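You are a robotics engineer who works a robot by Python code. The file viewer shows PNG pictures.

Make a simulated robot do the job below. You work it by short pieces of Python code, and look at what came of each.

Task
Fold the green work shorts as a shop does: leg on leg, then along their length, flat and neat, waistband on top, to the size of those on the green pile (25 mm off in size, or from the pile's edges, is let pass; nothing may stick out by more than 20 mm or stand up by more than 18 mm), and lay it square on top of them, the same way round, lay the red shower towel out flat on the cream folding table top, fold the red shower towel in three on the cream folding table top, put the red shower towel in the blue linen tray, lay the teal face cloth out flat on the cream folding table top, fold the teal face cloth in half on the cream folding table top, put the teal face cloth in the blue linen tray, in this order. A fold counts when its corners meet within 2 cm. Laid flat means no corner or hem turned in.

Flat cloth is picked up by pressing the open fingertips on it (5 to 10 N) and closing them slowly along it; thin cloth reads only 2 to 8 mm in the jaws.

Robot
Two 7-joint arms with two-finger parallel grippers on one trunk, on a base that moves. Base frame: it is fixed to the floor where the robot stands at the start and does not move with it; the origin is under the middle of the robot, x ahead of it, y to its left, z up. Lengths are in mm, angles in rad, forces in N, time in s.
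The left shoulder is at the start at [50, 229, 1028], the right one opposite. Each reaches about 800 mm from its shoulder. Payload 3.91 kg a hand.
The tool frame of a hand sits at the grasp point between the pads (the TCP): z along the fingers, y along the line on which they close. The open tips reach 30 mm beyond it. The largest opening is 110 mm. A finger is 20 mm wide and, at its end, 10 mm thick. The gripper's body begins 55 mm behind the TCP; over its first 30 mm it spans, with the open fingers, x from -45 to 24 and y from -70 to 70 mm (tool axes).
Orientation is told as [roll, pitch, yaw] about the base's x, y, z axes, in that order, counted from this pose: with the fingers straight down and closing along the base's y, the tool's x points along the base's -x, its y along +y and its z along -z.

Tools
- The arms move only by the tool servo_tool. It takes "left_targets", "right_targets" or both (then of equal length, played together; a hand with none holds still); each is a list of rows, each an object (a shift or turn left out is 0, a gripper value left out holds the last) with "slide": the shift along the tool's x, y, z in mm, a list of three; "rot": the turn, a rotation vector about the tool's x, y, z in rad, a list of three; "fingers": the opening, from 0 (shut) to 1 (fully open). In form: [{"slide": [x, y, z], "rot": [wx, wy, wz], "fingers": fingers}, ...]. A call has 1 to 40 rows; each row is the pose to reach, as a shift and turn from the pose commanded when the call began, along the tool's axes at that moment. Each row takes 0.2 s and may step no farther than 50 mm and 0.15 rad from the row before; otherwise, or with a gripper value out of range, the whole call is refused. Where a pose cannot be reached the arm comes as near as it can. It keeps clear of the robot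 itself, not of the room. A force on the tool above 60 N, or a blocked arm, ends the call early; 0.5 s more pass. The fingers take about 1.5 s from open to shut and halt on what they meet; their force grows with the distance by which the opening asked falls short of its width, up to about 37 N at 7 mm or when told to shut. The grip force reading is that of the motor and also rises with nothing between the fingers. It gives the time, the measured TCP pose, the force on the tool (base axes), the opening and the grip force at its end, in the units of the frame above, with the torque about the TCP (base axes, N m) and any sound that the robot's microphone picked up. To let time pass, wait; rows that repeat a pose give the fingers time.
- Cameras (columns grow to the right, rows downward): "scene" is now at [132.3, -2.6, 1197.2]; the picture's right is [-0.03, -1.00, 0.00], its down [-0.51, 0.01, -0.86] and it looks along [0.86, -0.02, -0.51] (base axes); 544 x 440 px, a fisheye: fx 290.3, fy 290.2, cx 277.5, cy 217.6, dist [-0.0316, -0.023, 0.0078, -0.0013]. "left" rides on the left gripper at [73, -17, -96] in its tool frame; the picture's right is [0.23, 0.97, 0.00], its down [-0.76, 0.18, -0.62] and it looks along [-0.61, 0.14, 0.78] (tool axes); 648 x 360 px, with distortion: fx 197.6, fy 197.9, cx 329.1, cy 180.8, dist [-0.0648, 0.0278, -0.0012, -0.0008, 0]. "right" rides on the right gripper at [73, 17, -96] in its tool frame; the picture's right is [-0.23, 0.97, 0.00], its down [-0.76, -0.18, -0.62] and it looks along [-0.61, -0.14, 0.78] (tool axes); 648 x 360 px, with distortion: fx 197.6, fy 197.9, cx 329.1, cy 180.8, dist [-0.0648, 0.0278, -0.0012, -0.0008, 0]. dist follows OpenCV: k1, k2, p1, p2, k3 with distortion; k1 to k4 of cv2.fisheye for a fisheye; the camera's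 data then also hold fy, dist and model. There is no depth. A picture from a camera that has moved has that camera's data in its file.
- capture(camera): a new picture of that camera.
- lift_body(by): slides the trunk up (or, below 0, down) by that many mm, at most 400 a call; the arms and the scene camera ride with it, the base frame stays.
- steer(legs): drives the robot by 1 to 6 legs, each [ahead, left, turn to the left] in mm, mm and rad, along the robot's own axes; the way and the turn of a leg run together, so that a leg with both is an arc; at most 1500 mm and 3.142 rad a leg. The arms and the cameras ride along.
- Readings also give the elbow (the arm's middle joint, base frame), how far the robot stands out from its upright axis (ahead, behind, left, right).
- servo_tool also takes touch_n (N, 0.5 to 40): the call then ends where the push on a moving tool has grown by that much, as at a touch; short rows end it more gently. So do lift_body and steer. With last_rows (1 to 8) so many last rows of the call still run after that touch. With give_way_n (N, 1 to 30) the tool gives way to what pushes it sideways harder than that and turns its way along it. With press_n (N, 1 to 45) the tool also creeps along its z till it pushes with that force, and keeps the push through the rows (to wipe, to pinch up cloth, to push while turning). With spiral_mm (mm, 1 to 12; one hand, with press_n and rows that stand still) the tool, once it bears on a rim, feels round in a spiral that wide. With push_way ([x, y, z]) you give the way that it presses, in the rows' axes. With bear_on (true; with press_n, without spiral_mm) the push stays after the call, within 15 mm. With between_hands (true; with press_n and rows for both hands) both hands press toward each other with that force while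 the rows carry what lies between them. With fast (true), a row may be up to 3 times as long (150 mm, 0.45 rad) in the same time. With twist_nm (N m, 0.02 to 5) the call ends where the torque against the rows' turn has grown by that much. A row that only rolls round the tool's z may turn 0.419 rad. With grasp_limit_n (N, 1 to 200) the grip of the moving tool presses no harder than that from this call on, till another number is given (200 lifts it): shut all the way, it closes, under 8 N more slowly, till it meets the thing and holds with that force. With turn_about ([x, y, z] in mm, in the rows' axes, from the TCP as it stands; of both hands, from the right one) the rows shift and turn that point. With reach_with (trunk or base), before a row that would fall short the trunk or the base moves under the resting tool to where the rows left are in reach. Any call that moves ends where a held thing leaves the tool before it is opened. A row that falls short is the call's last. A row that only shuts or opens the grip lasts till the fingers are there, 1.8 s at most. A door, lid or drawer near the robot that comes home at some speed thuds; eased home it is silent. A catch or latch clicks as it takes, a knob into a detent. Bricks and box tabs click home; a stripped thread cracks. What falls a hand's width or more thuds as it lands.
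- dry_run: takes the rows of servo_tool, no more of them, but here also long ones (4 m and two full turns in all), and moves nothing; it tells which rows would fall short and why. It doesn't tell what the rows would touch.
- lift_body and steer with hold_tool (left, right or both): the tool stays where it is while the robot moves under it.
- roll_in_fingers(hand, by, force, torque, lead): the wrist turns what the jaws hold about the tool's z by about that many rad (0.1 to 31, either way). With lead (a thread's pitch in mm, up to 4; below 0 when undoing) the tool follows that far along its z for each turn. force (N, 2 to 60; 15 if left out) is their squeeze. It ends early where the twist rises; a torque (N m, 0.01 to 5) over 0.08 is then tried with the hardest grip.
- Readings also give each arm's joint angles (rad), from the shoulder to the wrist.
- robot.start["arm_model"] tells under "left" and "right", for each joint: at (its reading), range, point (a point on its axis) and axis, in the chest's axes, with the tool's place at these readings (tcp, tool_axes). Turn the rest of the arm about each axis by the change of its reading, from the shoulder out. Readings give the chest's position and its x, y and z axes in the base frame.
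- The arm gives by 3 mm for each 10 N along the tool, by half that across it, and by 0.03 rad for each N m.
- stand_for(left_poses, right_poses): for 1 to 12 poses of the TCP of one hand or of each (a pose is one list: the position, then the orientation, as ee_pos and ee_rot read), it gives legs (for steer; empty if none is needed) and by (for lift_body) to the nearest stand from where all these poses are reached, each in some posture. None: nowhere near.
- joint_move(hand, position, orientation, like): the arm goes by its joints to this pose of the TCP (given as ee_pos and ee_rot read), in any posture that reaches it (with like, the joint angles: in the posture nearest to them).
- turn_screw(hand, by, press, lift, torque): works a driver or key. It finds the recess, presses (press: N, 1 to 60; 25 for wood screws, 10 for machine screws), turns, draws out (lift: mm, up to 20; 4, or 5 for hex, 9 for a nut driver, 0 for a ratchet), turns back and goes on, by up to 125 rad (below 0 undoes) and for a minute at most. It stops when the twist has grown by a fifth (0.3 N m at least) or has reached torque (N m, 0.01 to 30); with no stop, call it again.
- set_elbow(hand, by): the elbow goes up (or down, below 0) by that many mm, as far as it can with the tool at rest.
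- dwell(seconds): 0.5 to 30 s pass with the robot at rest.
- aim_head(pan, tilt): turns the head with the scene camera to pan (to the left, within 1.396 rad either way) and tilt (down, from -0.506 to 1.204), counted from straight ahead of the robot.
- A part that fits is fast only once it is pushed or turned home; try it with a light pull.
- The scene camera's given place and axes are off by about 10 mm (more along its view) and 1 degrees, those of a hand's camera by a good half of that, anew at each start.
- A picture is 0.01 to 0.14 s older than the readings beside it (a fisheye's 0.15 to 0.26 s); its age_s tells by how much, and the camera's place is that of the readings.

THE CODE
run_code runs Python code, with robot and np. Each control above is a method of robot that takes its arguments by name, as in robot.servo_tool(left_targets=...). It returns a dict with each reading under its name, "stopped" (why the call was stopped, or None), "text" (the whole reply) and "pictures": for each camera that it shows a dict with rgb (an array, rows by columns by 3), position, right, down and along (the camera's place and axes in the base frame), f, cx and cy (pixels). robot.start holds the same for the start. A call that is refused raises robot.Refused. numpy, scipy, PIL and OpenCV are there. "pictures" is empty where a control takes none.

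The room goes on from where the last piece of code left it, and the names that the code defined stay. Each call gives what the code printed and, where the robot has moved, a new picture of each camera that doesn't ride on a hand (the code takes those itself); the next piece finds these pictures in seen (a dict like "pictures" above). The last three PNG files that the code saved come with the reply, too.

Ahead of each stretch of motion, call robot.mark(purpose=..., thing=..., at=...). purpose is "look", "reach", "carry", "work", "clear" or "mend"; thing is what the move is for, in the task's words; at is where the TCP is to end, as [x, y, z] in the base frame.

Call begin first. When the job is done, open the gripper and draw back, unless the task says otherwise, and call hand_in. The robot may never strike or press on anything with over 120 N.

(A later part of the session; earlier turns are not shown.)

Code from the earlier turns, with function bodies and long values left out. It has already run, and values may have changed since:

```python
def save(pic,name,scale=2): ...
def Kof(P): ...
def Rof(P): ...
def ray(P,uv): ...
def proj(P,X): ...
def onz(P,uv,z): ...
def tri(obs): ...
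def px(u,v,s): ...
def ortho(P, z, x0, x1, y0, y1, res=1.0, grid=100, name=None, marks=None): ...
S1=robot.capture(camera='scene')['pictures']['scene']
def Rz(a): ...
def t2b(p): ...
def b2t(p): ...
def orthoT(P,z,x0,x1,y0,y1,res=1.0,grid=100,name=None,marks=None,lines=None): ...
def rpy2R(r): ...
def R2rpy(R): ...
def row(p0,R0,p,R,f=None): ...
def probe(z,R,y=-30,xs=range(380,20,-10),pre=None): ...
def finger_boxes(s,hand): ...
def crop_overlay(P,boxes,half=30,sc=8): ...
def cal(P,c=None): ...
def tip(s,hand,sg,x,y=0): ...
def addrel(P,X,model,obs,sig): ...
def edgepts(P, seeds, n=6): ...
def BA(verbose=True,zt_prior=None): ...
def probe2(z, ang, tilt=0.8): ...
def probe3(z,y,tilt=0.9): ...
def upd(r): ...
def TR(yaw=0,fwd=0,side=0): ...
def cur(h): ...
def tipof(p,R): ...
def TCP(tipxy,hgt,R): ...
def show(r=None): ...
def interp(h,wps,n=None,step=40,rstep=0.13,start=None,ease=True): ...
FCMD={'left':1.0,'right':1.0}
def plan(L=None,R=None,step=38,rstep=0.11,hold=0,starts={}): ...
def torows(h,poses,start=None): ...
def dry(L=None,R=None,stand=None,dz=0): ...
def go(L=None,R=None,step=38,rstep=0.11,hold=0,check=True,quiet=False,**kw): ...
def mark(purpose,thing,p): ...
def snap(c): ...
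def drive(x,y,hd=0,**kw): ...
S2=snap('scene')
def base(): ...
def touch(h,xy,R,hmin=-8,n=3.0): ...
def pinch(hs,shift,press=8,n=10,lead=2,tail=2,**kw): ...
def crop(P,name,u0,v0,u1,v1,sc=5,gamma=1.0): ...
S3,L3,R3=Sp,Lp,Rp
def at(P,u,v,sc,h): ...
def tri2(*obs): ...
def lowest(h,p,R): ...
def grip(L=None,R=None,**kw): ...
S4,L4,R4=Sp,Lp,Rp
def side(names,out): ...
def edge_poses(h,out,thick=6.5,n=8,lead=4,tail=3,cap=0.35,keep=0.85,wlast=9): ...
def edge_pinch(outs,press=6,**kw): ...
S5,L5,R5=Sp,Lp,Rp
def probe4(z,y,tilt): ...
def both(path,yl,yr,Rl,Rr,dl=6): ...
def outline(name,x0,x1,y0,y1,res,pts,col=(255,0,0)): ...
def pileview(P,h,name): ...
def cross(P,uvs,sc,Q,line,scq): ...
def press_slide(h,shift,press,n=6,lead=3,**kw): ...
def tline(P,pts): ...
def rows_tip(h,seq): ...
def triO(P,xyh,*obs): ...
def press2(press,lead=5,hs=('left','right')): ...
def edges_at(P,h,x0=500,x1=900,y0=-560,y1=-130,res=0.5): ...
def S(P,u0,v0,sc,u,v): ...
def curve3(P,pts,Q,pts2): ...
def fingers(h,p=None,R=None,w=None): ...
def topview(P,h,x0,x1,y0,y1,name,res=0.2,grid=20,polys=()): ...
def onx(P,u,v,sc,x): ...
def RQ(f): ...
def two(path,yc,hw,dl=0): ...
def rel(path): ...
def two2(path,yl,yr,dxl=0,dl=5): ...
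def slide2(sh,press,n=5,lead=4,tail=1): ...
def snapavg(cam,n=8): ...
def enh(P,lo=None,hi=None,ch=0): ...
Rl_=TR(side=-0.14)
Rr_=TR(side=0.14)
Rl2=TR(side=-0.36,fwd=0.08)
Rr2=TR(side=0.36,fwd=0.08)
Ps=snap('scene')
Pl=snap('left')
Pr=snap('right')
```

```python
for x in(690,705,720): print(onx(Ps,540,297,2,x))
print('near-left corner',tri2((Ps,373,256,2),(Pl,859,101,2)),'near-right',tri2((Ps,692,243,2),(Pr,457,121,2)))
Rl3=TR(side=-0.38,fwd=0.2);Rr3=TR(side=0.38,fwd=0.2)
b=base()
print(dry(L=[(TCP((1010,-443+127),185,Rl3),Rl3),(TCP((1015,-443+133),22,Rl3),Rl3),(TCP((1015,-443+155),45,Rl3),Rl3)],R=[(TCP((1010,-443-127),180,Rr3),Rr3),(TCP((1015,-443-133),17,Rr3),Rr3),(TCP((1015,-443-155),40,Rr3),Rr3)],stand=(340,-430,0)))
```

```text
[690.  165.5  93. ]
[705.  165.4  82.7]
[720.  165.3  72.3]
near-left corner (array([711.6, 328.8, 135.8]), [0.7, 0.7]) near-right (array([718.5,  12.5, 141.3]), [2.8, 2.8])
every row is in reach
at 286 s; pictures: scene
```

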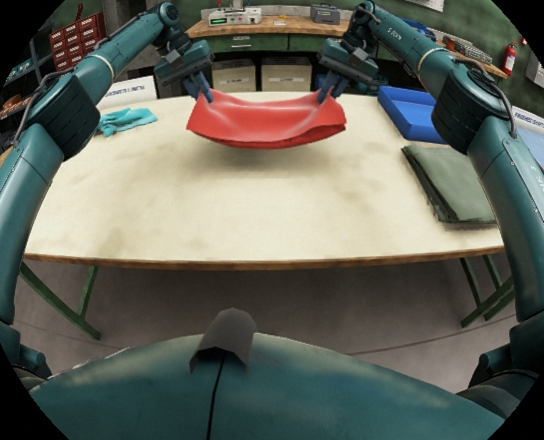

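```python
Rl3=TR(side=-0.38,fwd=0.22);Rr3=TR(side=0.38,fwd=0.22)
mark('carry','red shower towel',TCP((985,-443+124),192,Rl3))
go(L=[(TCP((762,295),194,Rl3),Rl3)],R=[(TCP((760,47),189,Rr3),Rr3)],step=16,quiet=True)
drive(340,-430);show()
Ps=snap('scene');Pl=snap('left');Pr=snap('right')
save(Ps,'s.png',2);save(Pl,'l.png',2);save(Pr,'r.png',2)
```

```text
t 293.4 stopped None base [ 3.41233e+02 -4.36461e+02  1.70000e-02] chest z 1065.7
  left tip [ 985.2 -314.2  193.7] zax [ 0.23 -0.36 -0.91] yax [-0.02  0.93 -0.37] w 10.8 gf 30.5 F [-0.   0.3 -0.9] elb [ 679. -106. 1099.] q [ 1.66  0.38 -1.27  0.94  1.63 -1.49  0.63]
  right tip [ 987.4 -561.3  188.9] zax [ 0.21  0.36 -0.91] yax [-0.01  0.93  0.37] w 11.5 gf 32.5 F [-0.   0.3 -0.5] elb [ 677. -776. 1130.] q [ 1.8   0.44 -1.6   0.96 -1.24  1.36 -2.57]
   stops so far : 1
at 294 s; pictures: scene, s.png, l.png, r.png
```

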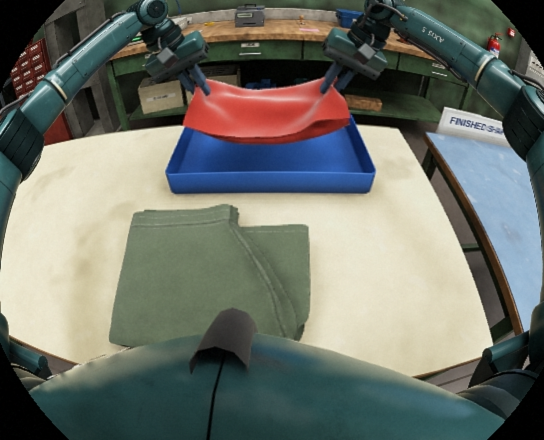

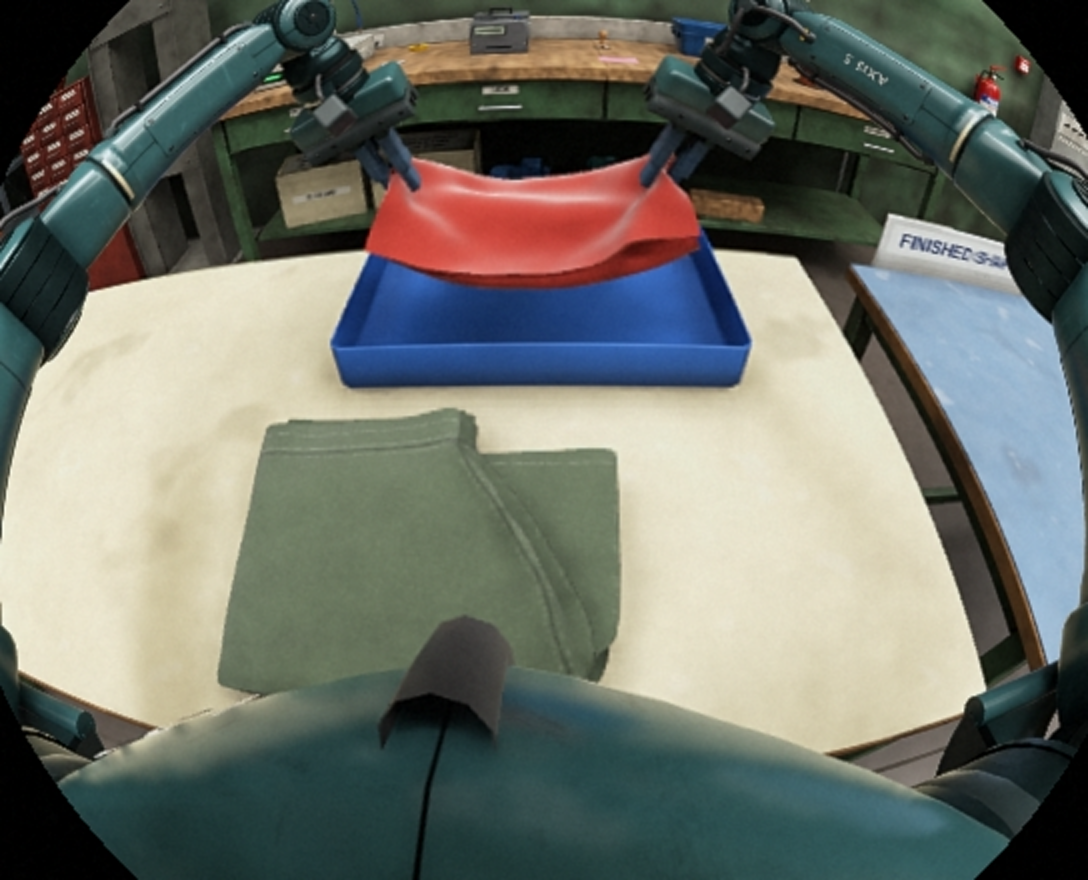

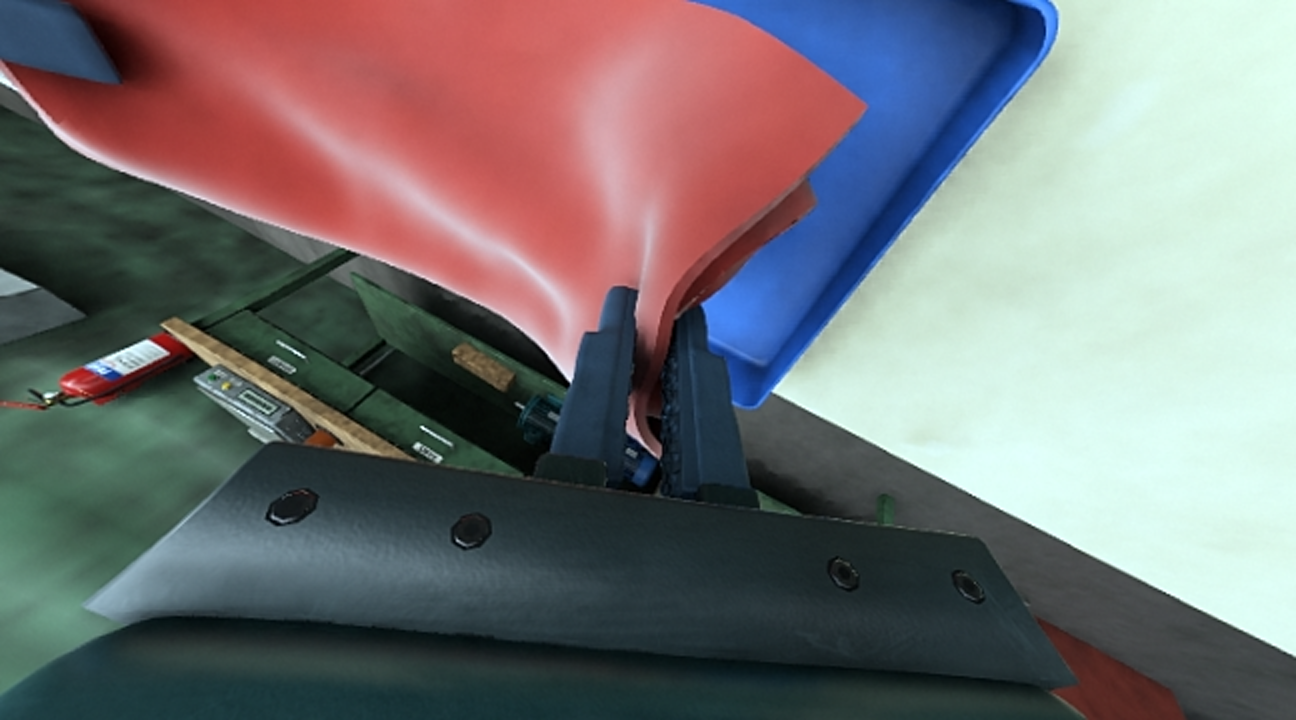

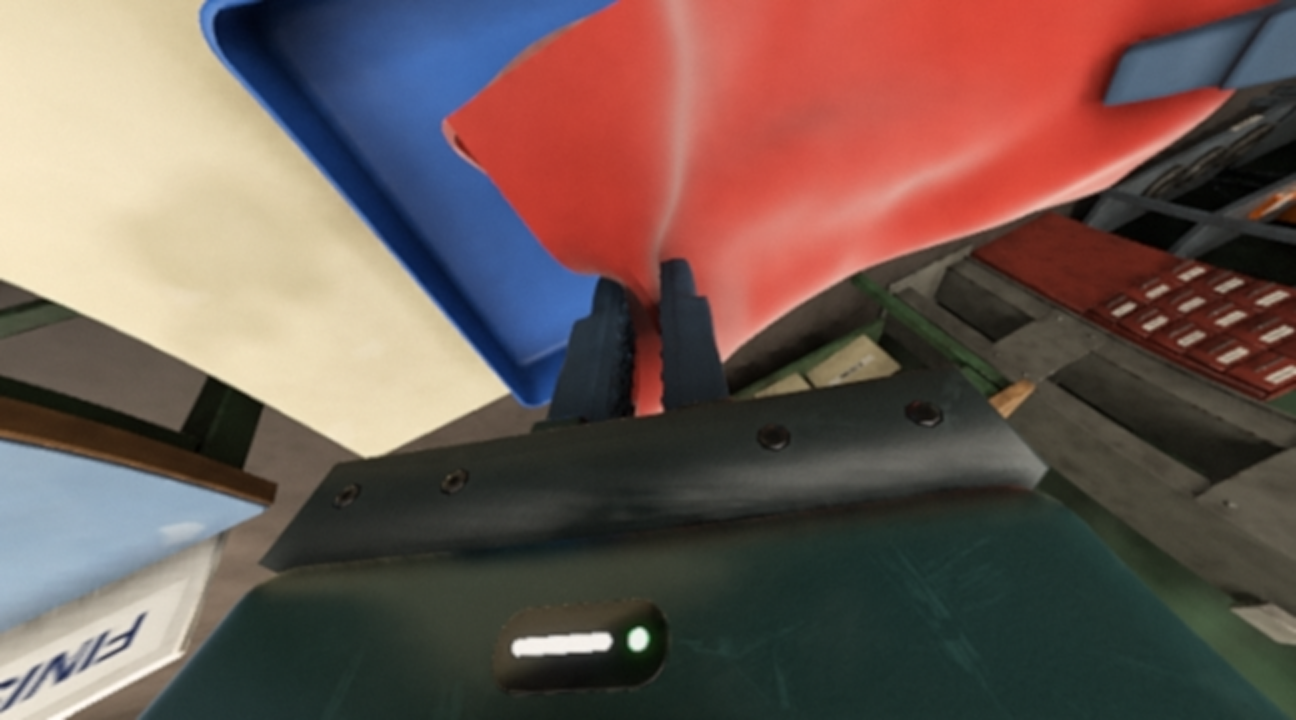

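```python
print(tri2((Ps,333,345,2),(Pl,1053,12,2)),tri2((Ps,751,341,2),(Pr,203,12,2)))
print([at(Ps,u,v,2,0) for u,v in((346,387),(738,386))],at(Pl,755,405,2,58),at(Pr,525,405,2,58))
for x in(915,930,945): print(onx(Ps,540,288,2,x))
Ssh=snapavg('scene',4);pileview(Ssh,42,'s.png')
print(lowest('left',TCP((1025,-312),20,Rl3),Rl3),lowest('right',TCP((1025,-574),15,Rr3),Rr3))
```

```text
(array([ 886.6, -237. ,   65.9]), [2.3, 2.3]) (array([ 893.2, -660.5,   65.3]), [0.3, 0.3])
[array([ 893.8, -231. ]), array([ 894.7, -661.5])] [1158.8 -230.2] [1160.9 -667.9]
[ 915.  -445.2  107.9]
[ 930.  -445.    97.9]
[ 945.  -444.8   87.9]
('cam', array([ 926., -288.,  126.]), 'body', array([ 983., -218.,   66.])) ('cam', array([ 926., -598.,  121.]), 'body', array([ 983., -668.,   61.]))
at 294 s; pictures: s.png
```

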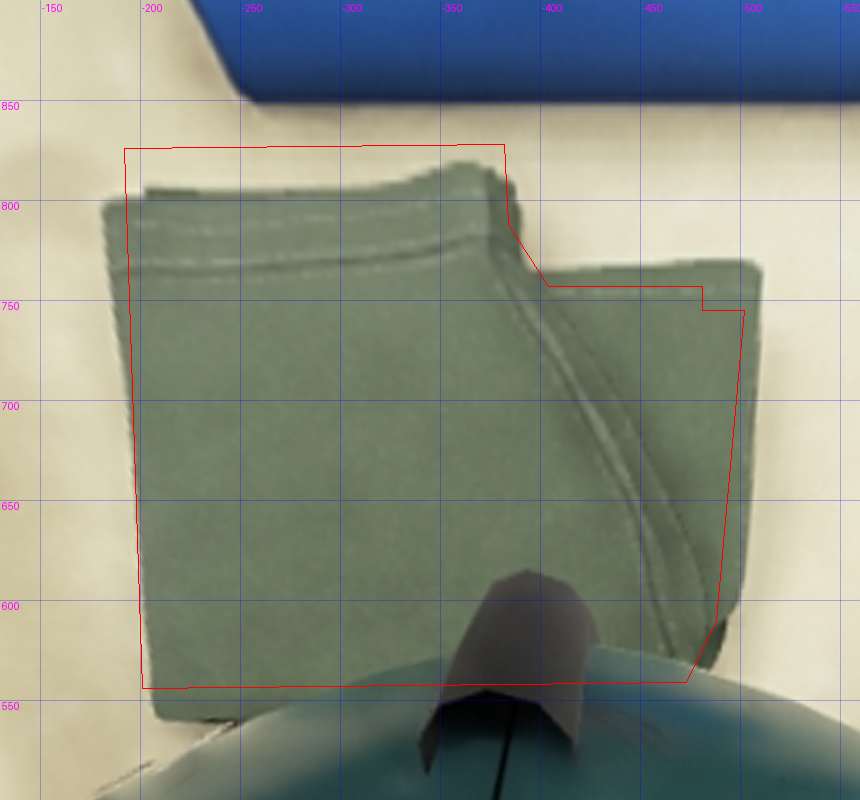

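```python
for P,n in((S5,'a.png'),(S3,'b.png')): topview(P,25,520,860,-540,-160,n,res=0.5,grid=20)
side(['a.png','b.png'],'s.png')
for P,n in((S1,'a.png'),(R4,'b.png')): topview(P,25,520,860,-540,-160,n,res=0.5,grid=20)
side(['a.png','b.png'],'l.png')
a_,b_=at(S2,243,620,2,3),at(S2,992,583,2,3);print(a_,b_,np.linalg.norm(a_-b_))
```

```text
[606.2 501. ] [ 608.  -136.5] 637.5025411714058
at 294 s; pictures: s.png, l.png
```

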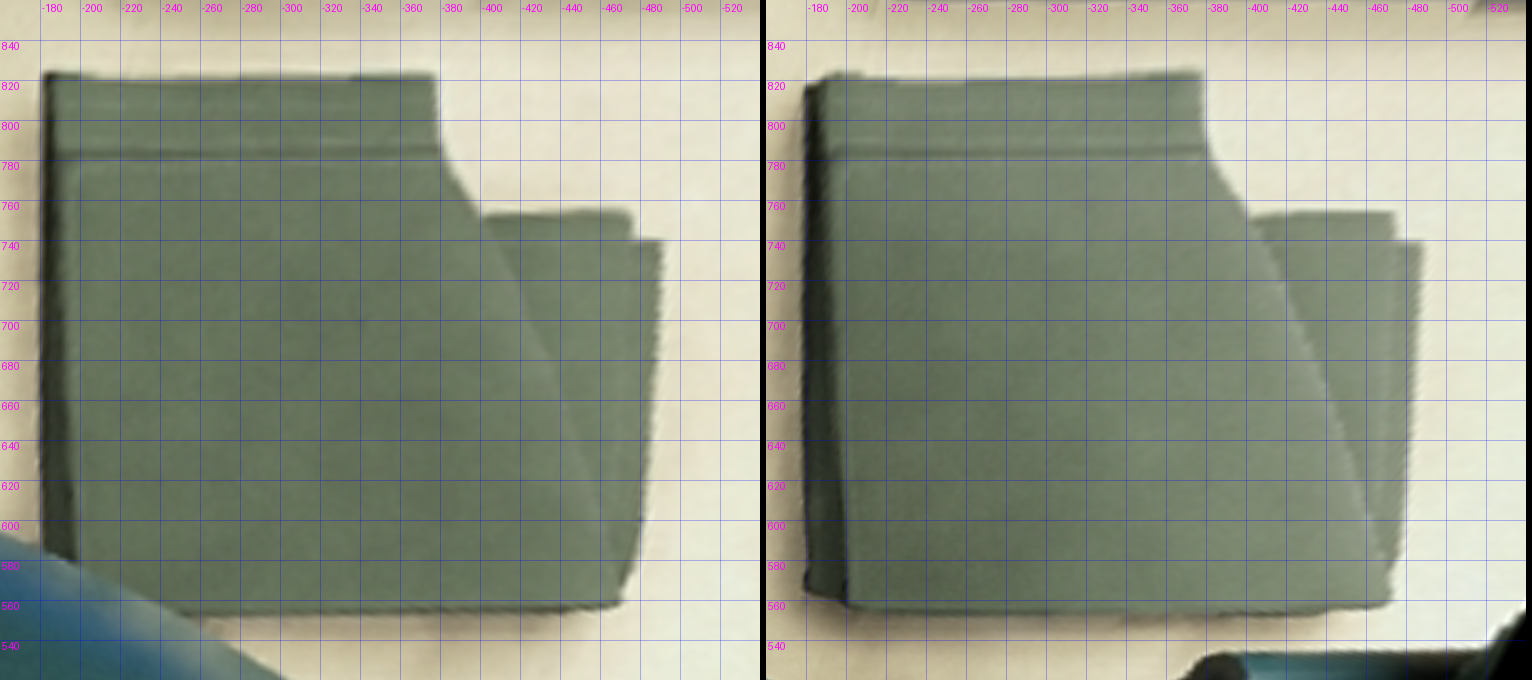

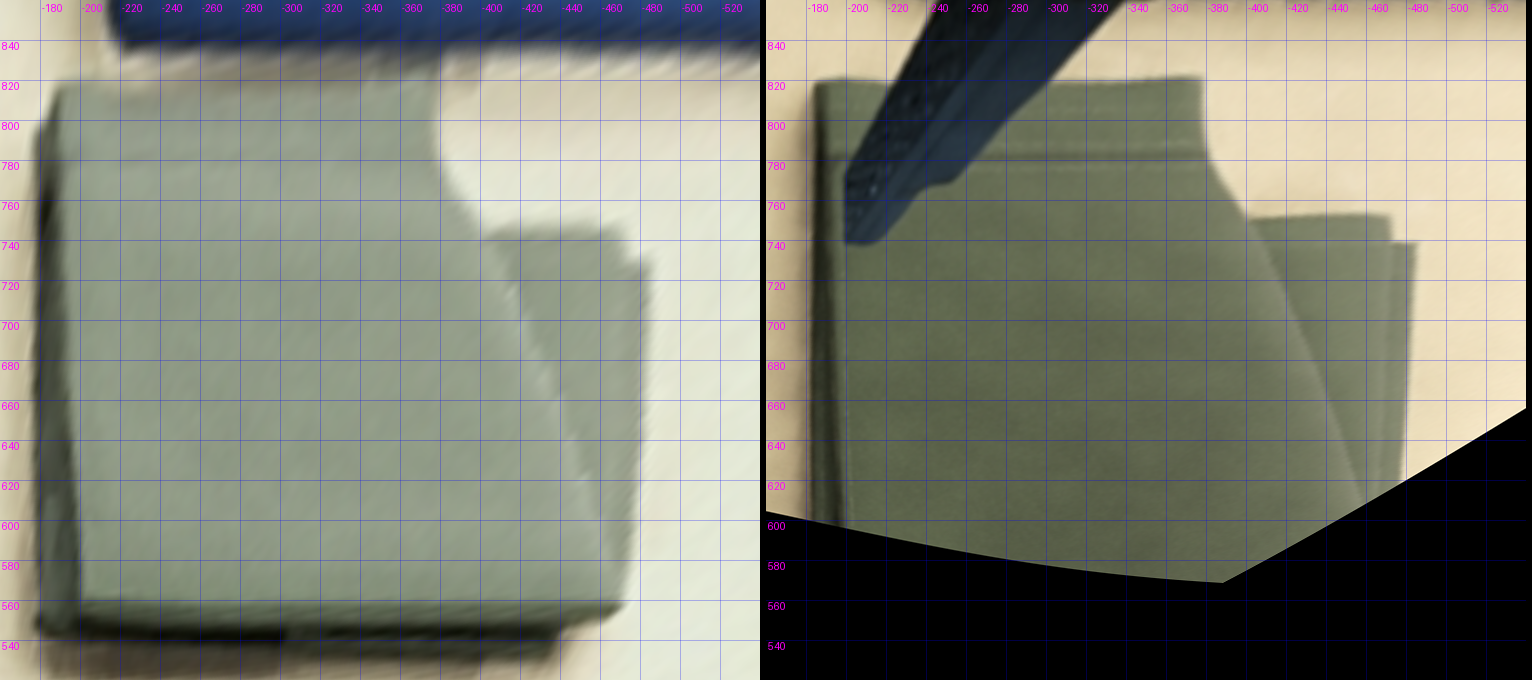

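```python
yt=-447
def sym(path,yc,dl=5):
    return dict(L=[(TCP((x,yc+w),h+dl,TR(side=-s,fwd=f)),TR(side=-s,fwd=f))+tuple(o) for x,w,h,s,f,*o in path],R=[(TCP((x,yc-w),h,TR(side=s,fwd=f)),TR(side=s,fwd=f))+tuple(o) for x,w,h,s,f,*o in path])
mark('carry','red shower towel',TCP((1026,yt+132),24,TR(side=-0.2,fwd=0.24)))
go(**sym([(982,124,108,0.36,0.22),(1012,126,68,0.3,0.24),(1028,129,42,0.24,0.24),(1026,132,19,0.2,0.24)],yt),step=18)
Ps=snap('scene');Pl=snap('left');Pr=snap('right')
save(Ps,'s.png',2);save(Pl,'l.png',2);save(Pr,'r.png',2)
```

```text
t 296.3 stopped None base [ 3.40719e+02 -4.36786e+02  1.70000e-02] chest z 1065.9
  left tip [1025.8 -315.4   25.5] zax [ 0.24 -0.2  -0.95] yax [ 0.    0.98 -0.2 ] w 10.6 gf 29.6 F [ 0.6 -0.9  1.5] elb [ 693. -162. 1031.] q [ 1.44  0.2  -1.36  0.66  1.43 -1.28  0.46]
  right tip [1026.1 -578.9   20.8] zax [ 0.24  0.2  -0.95] yax [-0.    0.98  0.2 ] w 11.6 gf 33.1 F [-0.1  0.3  2.2] elb [ 697. -735. 1057.] q [ 1.55  0.31 -1.7   0.75 -1.4   1.16 -2.68]
   left joints allow a turn about the tool's z of : [3.316, -2.443]
   right joints allow a turn about the tool's z of : [5.76, -0.175]
   stops so far : 1
at 296 s; pictures: scene, s.png, l.png, r.png
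```

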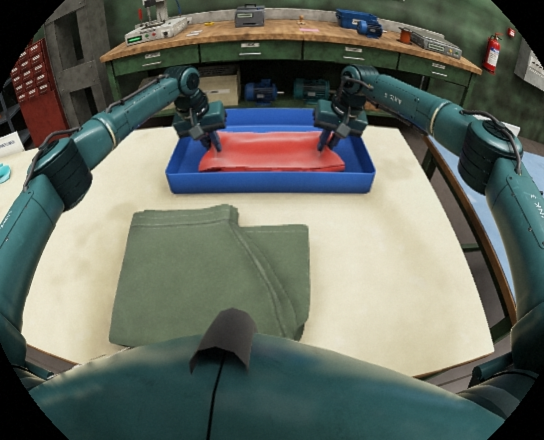

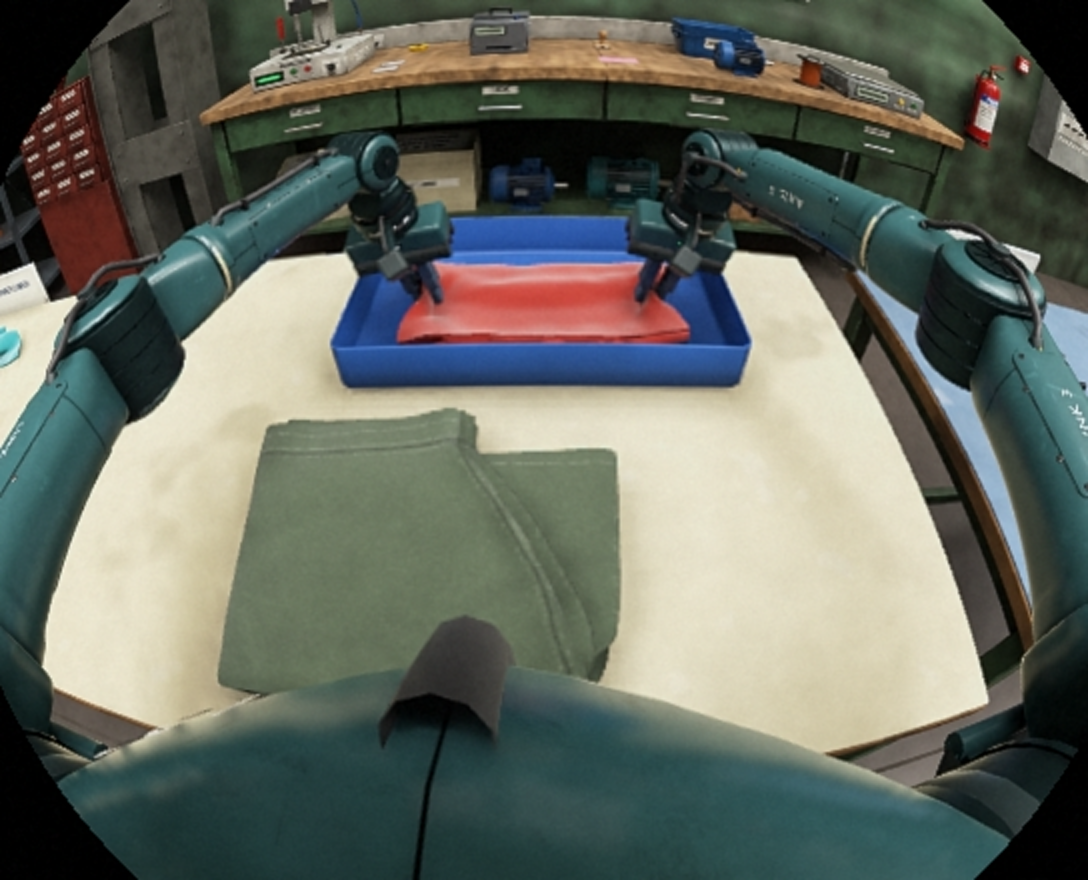

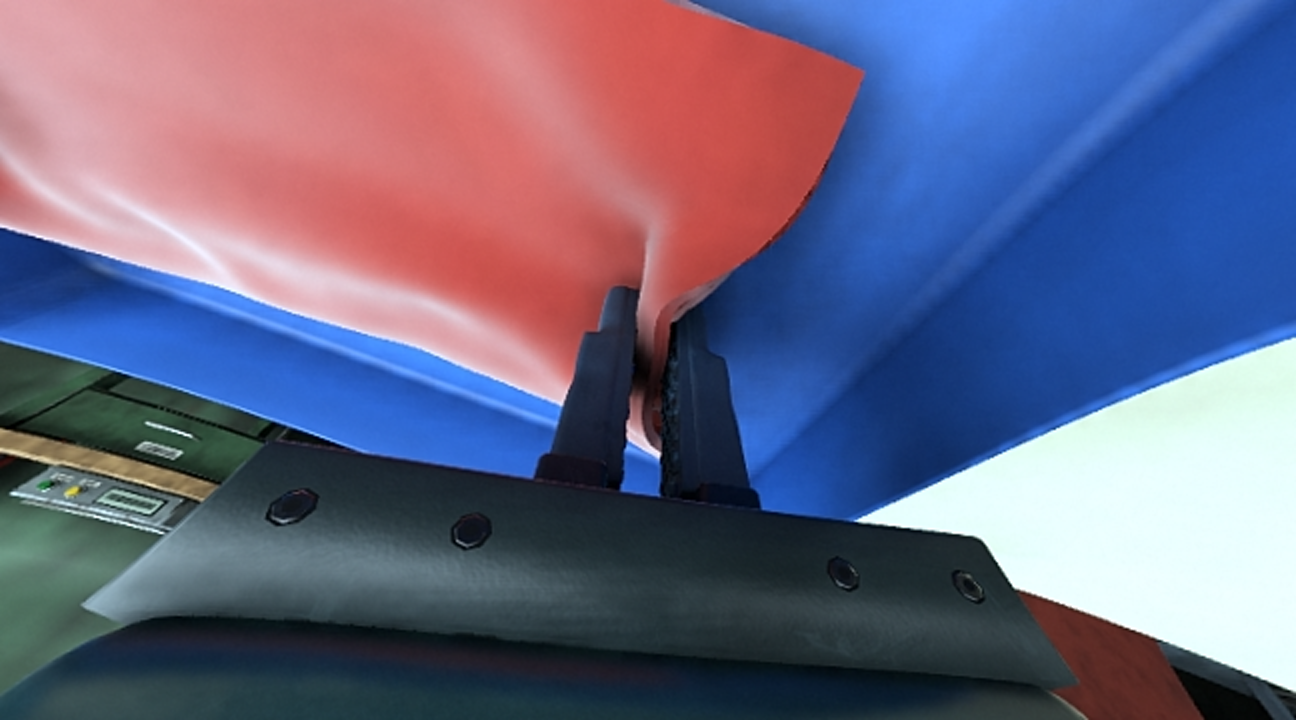

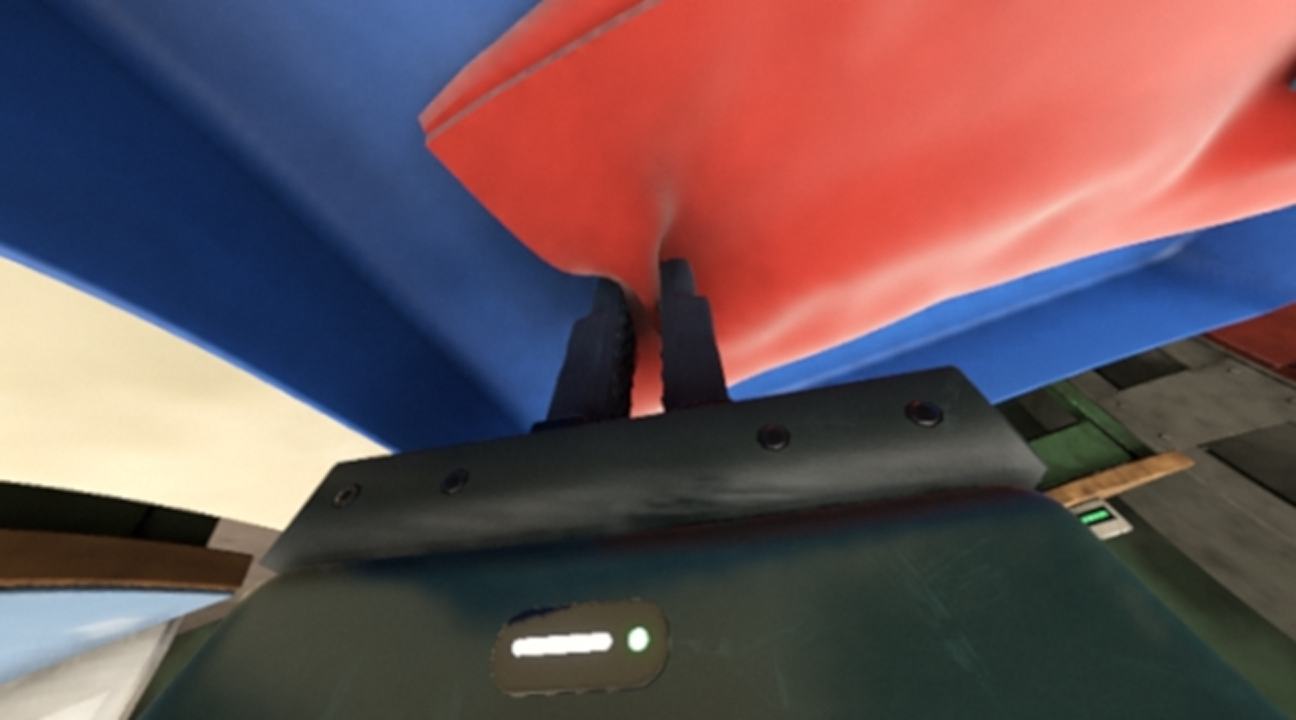

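```python
mark('clear','red shower towel',TCP((985,yt+150),135,TR(side=-0.1,fwd=0.2)))
FCMD['left']=0.1;FCMD['right']=0.1
go(**sym([(1026,135,22,0.18,0.24,0.2),(1026,149,25,0.13,0.24,0.43)],yt),step=4,quiet=True)
go(**sym([(1020,150,60,0.12,0.24,0.43),(975,150,135,0.08,0.15,0.43)],yt),step=26)
Ps=snapavg('scene',3);Pl=snapavg('left',3);Pr=snapavg('right',3)
crop(Ps,'s.png',155,100,385,200,6,1.0);save(Pl,'l.png',2);save(Pr,'r.png',2)
```

```text
t 300.0 stopped None base [ 3.41112e+02 -4.36946e+02  1.70000e-02] chest z 1065.3
  left tip [ 975.  -297.1  140.9] zax [ 0.15 -0.07 -0.99] yax [ 0.    1.   -0.07] w 47.3 gf 0.1 F [-0.2  0.9 -0.8] elb [ 688. -131. 1093.] q [ 1.65  0.3  -1.39  0.91  1.48 -1.61  0.6 ]
  right tip [ 974.4 -596.8  134.5] zax [ 0.15  0.08 -0.98] yax [0.   1.   0.08] w 47.2 gf 0.0 F [ 0.1  0.1 -0.2] elb [ 682. -765. 1129.] q [ 1.8   0.41 -1.74  1.   -1.37  1.44 -2.54]
   left joints allow a turn about the tool's z of : [3.491, -2.443]
   right joints allow a turn about the tool's z of : [5.585, -0.349]
   stops so far : 1
at 300 s; pictures: scene, s.png, l.png, r.png
```

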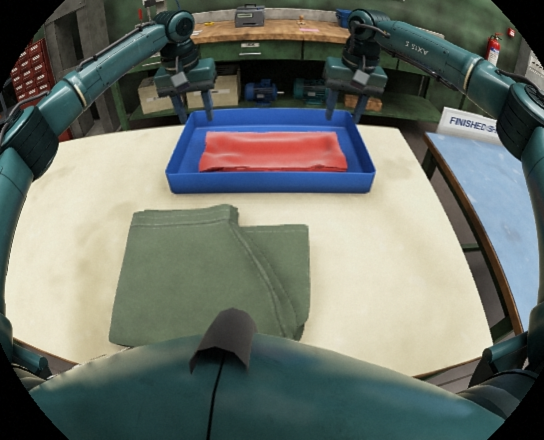

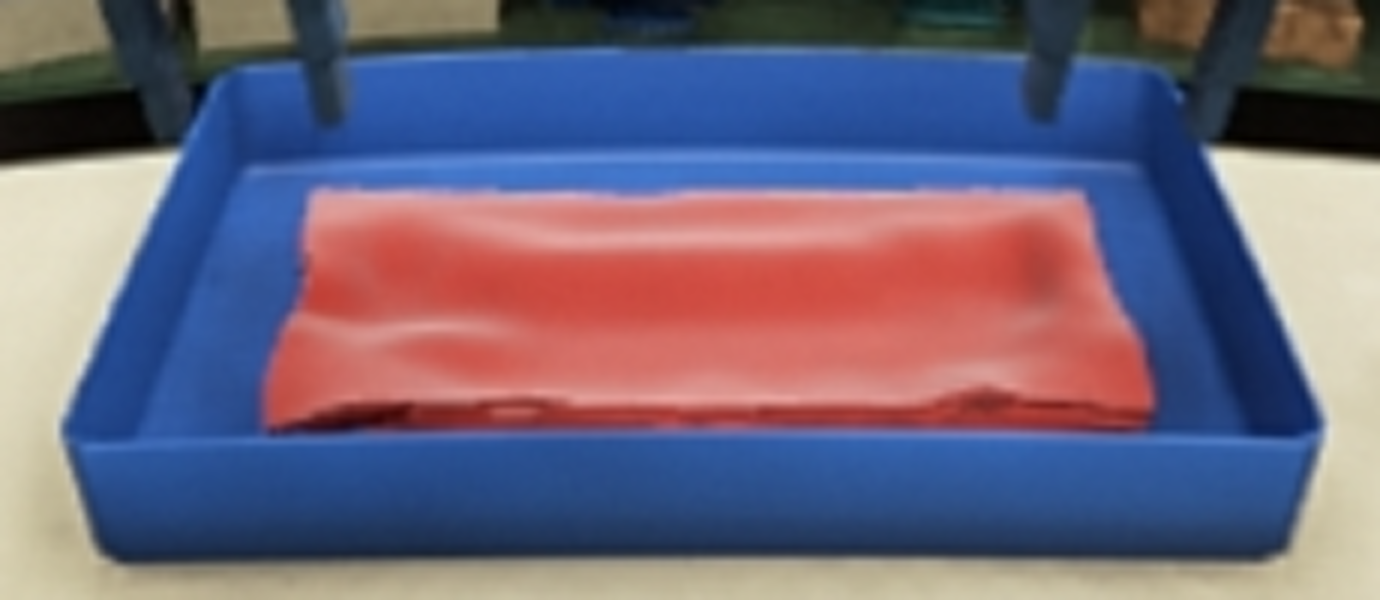

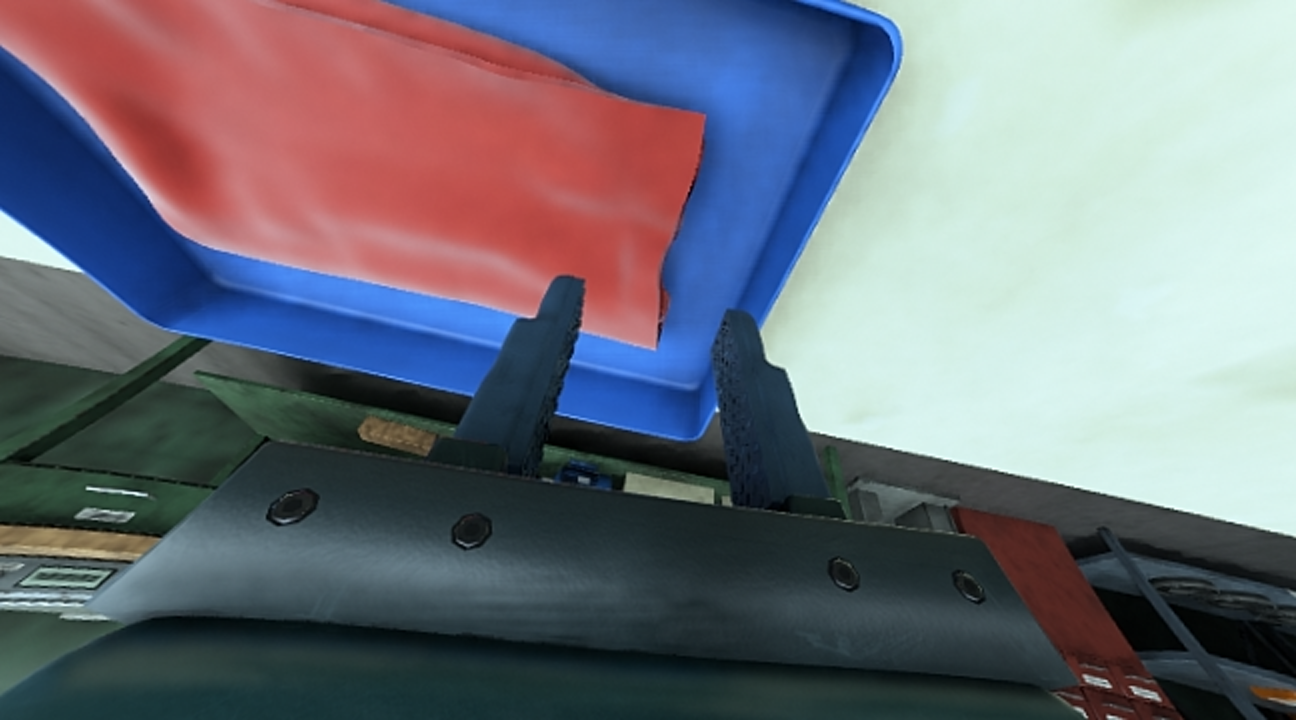

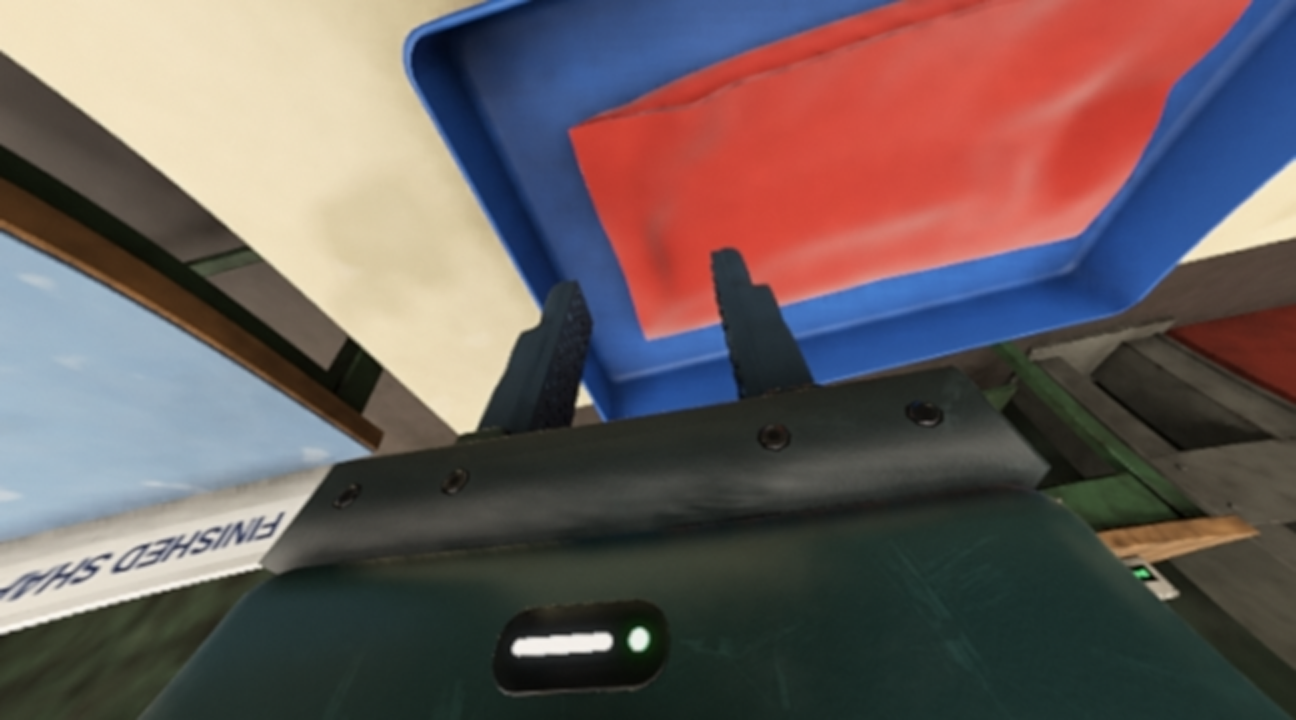

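```python
topview(Pl,22,880,1180,-680,-220,'l.png',res=0.4,grid=20);topview(Pr,20,880,1180,-680,-220,'r.png',res=0.4,grid=20)
crop(Pl,'s.png',230,0,380,185,7,0.8)
print('NL',tri2(S(Ps,155,100,6,268,424),(Pl,705,115,2)),'FL',tri2(S(Ps,155,100,6,310,192),(Pl,657,349,2),(Pr,1080,236,2)),'FR',tri2(S(Ps,155,100,6,1085,192),(Pr,648,339,2)),'NR',tri2(S(Ps,155,100,6,1156,412),(Pr,570,130,2)))
```

```text
NL (array([ 938.4, -290.6,   26.3]), [1.4, 1.4]) FL (array([1101.2, -278.2,   26.7]), [2.6, 2.1, 1.2]) FR (array([1098.2, -615.2,   28.6]), [0.0, 0.0]) NR (array([ 945. , -618.5,   26.1]), [1.6, 1.6])
at 300 s; pictures: l.png, r.png, s.png
```

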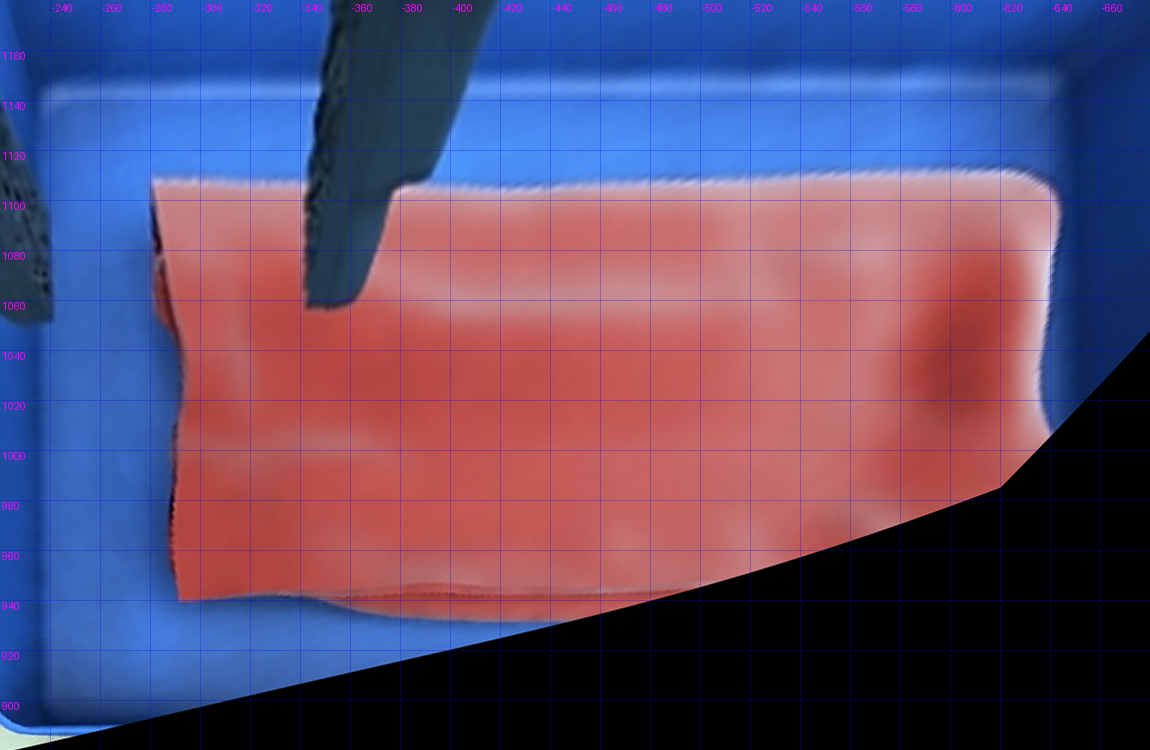

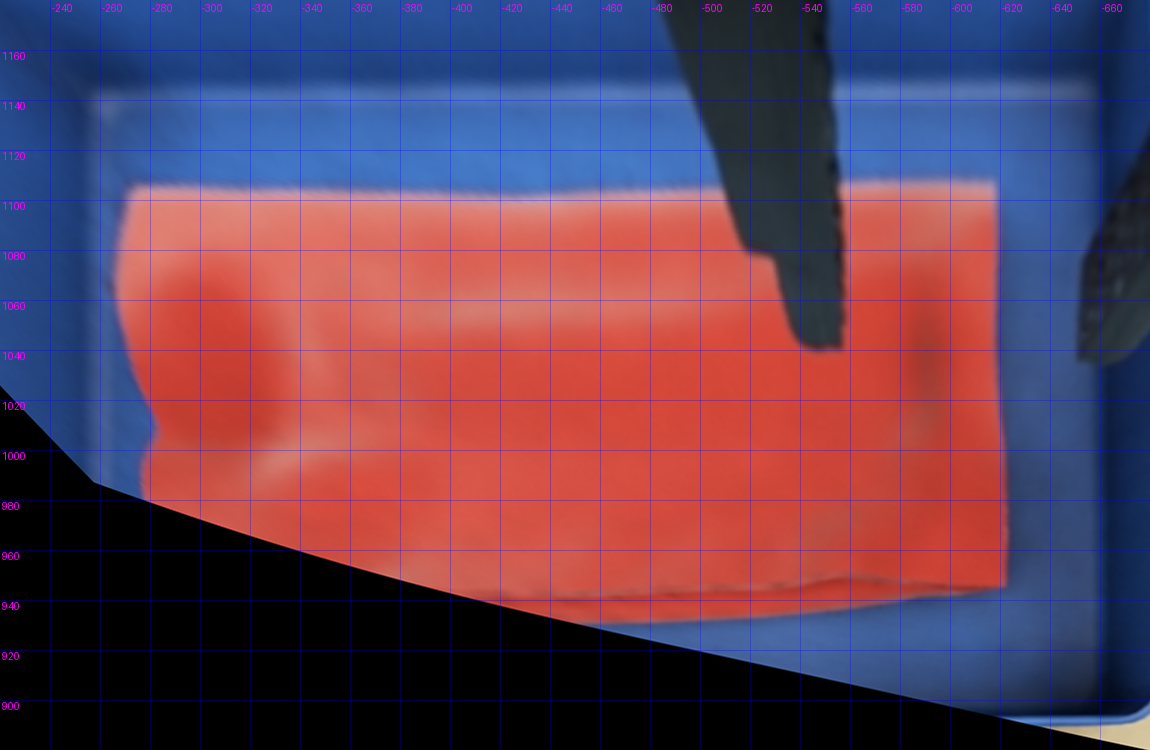

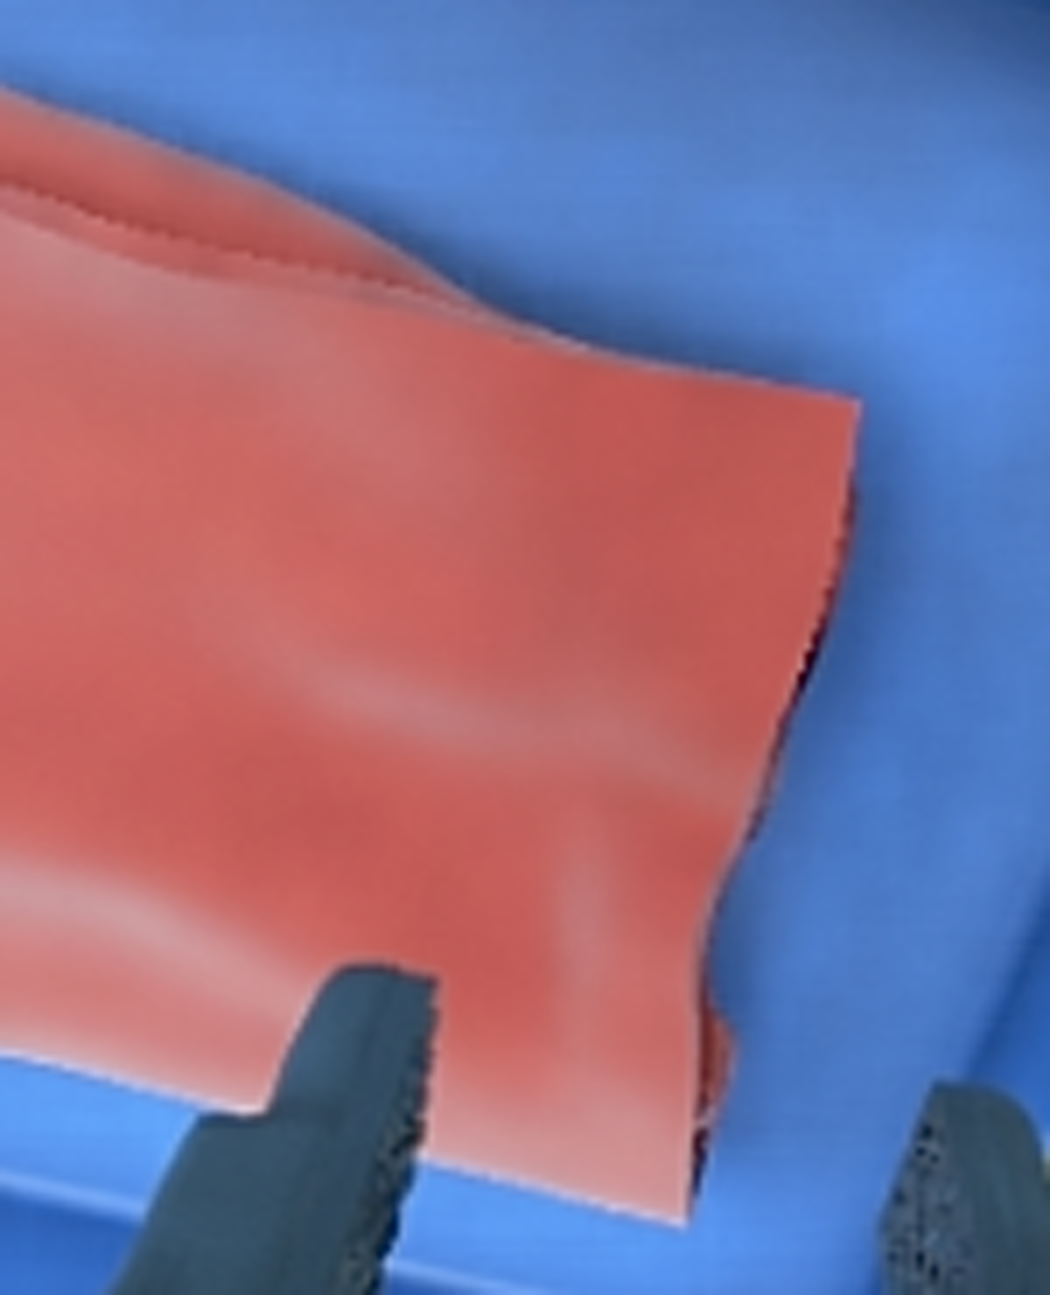

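```python
Rk=TR(fwd=0.15)
mark('look','red shower towel',TCP((1010,-135),105,Rk))
go(L=[(TCP((1010,-135),105,Rk),Rk)],R=[(TCP((1005,-755),105,Rk),Rk)])
Pl=snapavg('left',4);Pr=snapavg('right',4)
crop(Pl,'l.png',120,10,330,200,6,0.7);crop(Pr,'r.png',330,10,540,200,6,0.7)
```

```text
t 301.5 stopped None base [ 3.40927e+02 -4.37024e+02  1.70000e-02] chest z 1065.5
  left tip [1009.3 -134.7  104. ] zax [ 0.15 -0.   -0.99] yax [-0.  1. -0.] w 47.3 gf 0.1 F [-0.1  0.4 -0.4] elb [ 680. -103. 1081.] q [ 1.61  0.39 -1.41  0.58  1.42 -1.56  0.18]
  right tip [1005.5 -755.5  105. ] zax [ 0.15  0.   -0.99] yax [-0.  1.  0.] w 47.2 gf 0.0 F [ 0.2 -0.1  0. ] elb [ 674. -794. 1105.] q [ 1.73  0.5  -1.76  0.69 -1.42  1.46 -2.95]
   left joints allow a turn about the tool's z of : [3.142, -2.793]
   right joints allow a turn about the tool's z of : [5.934, 0.0]
   stops so far : 1
at 301 s; pictures: scene, l.png, r.png
```

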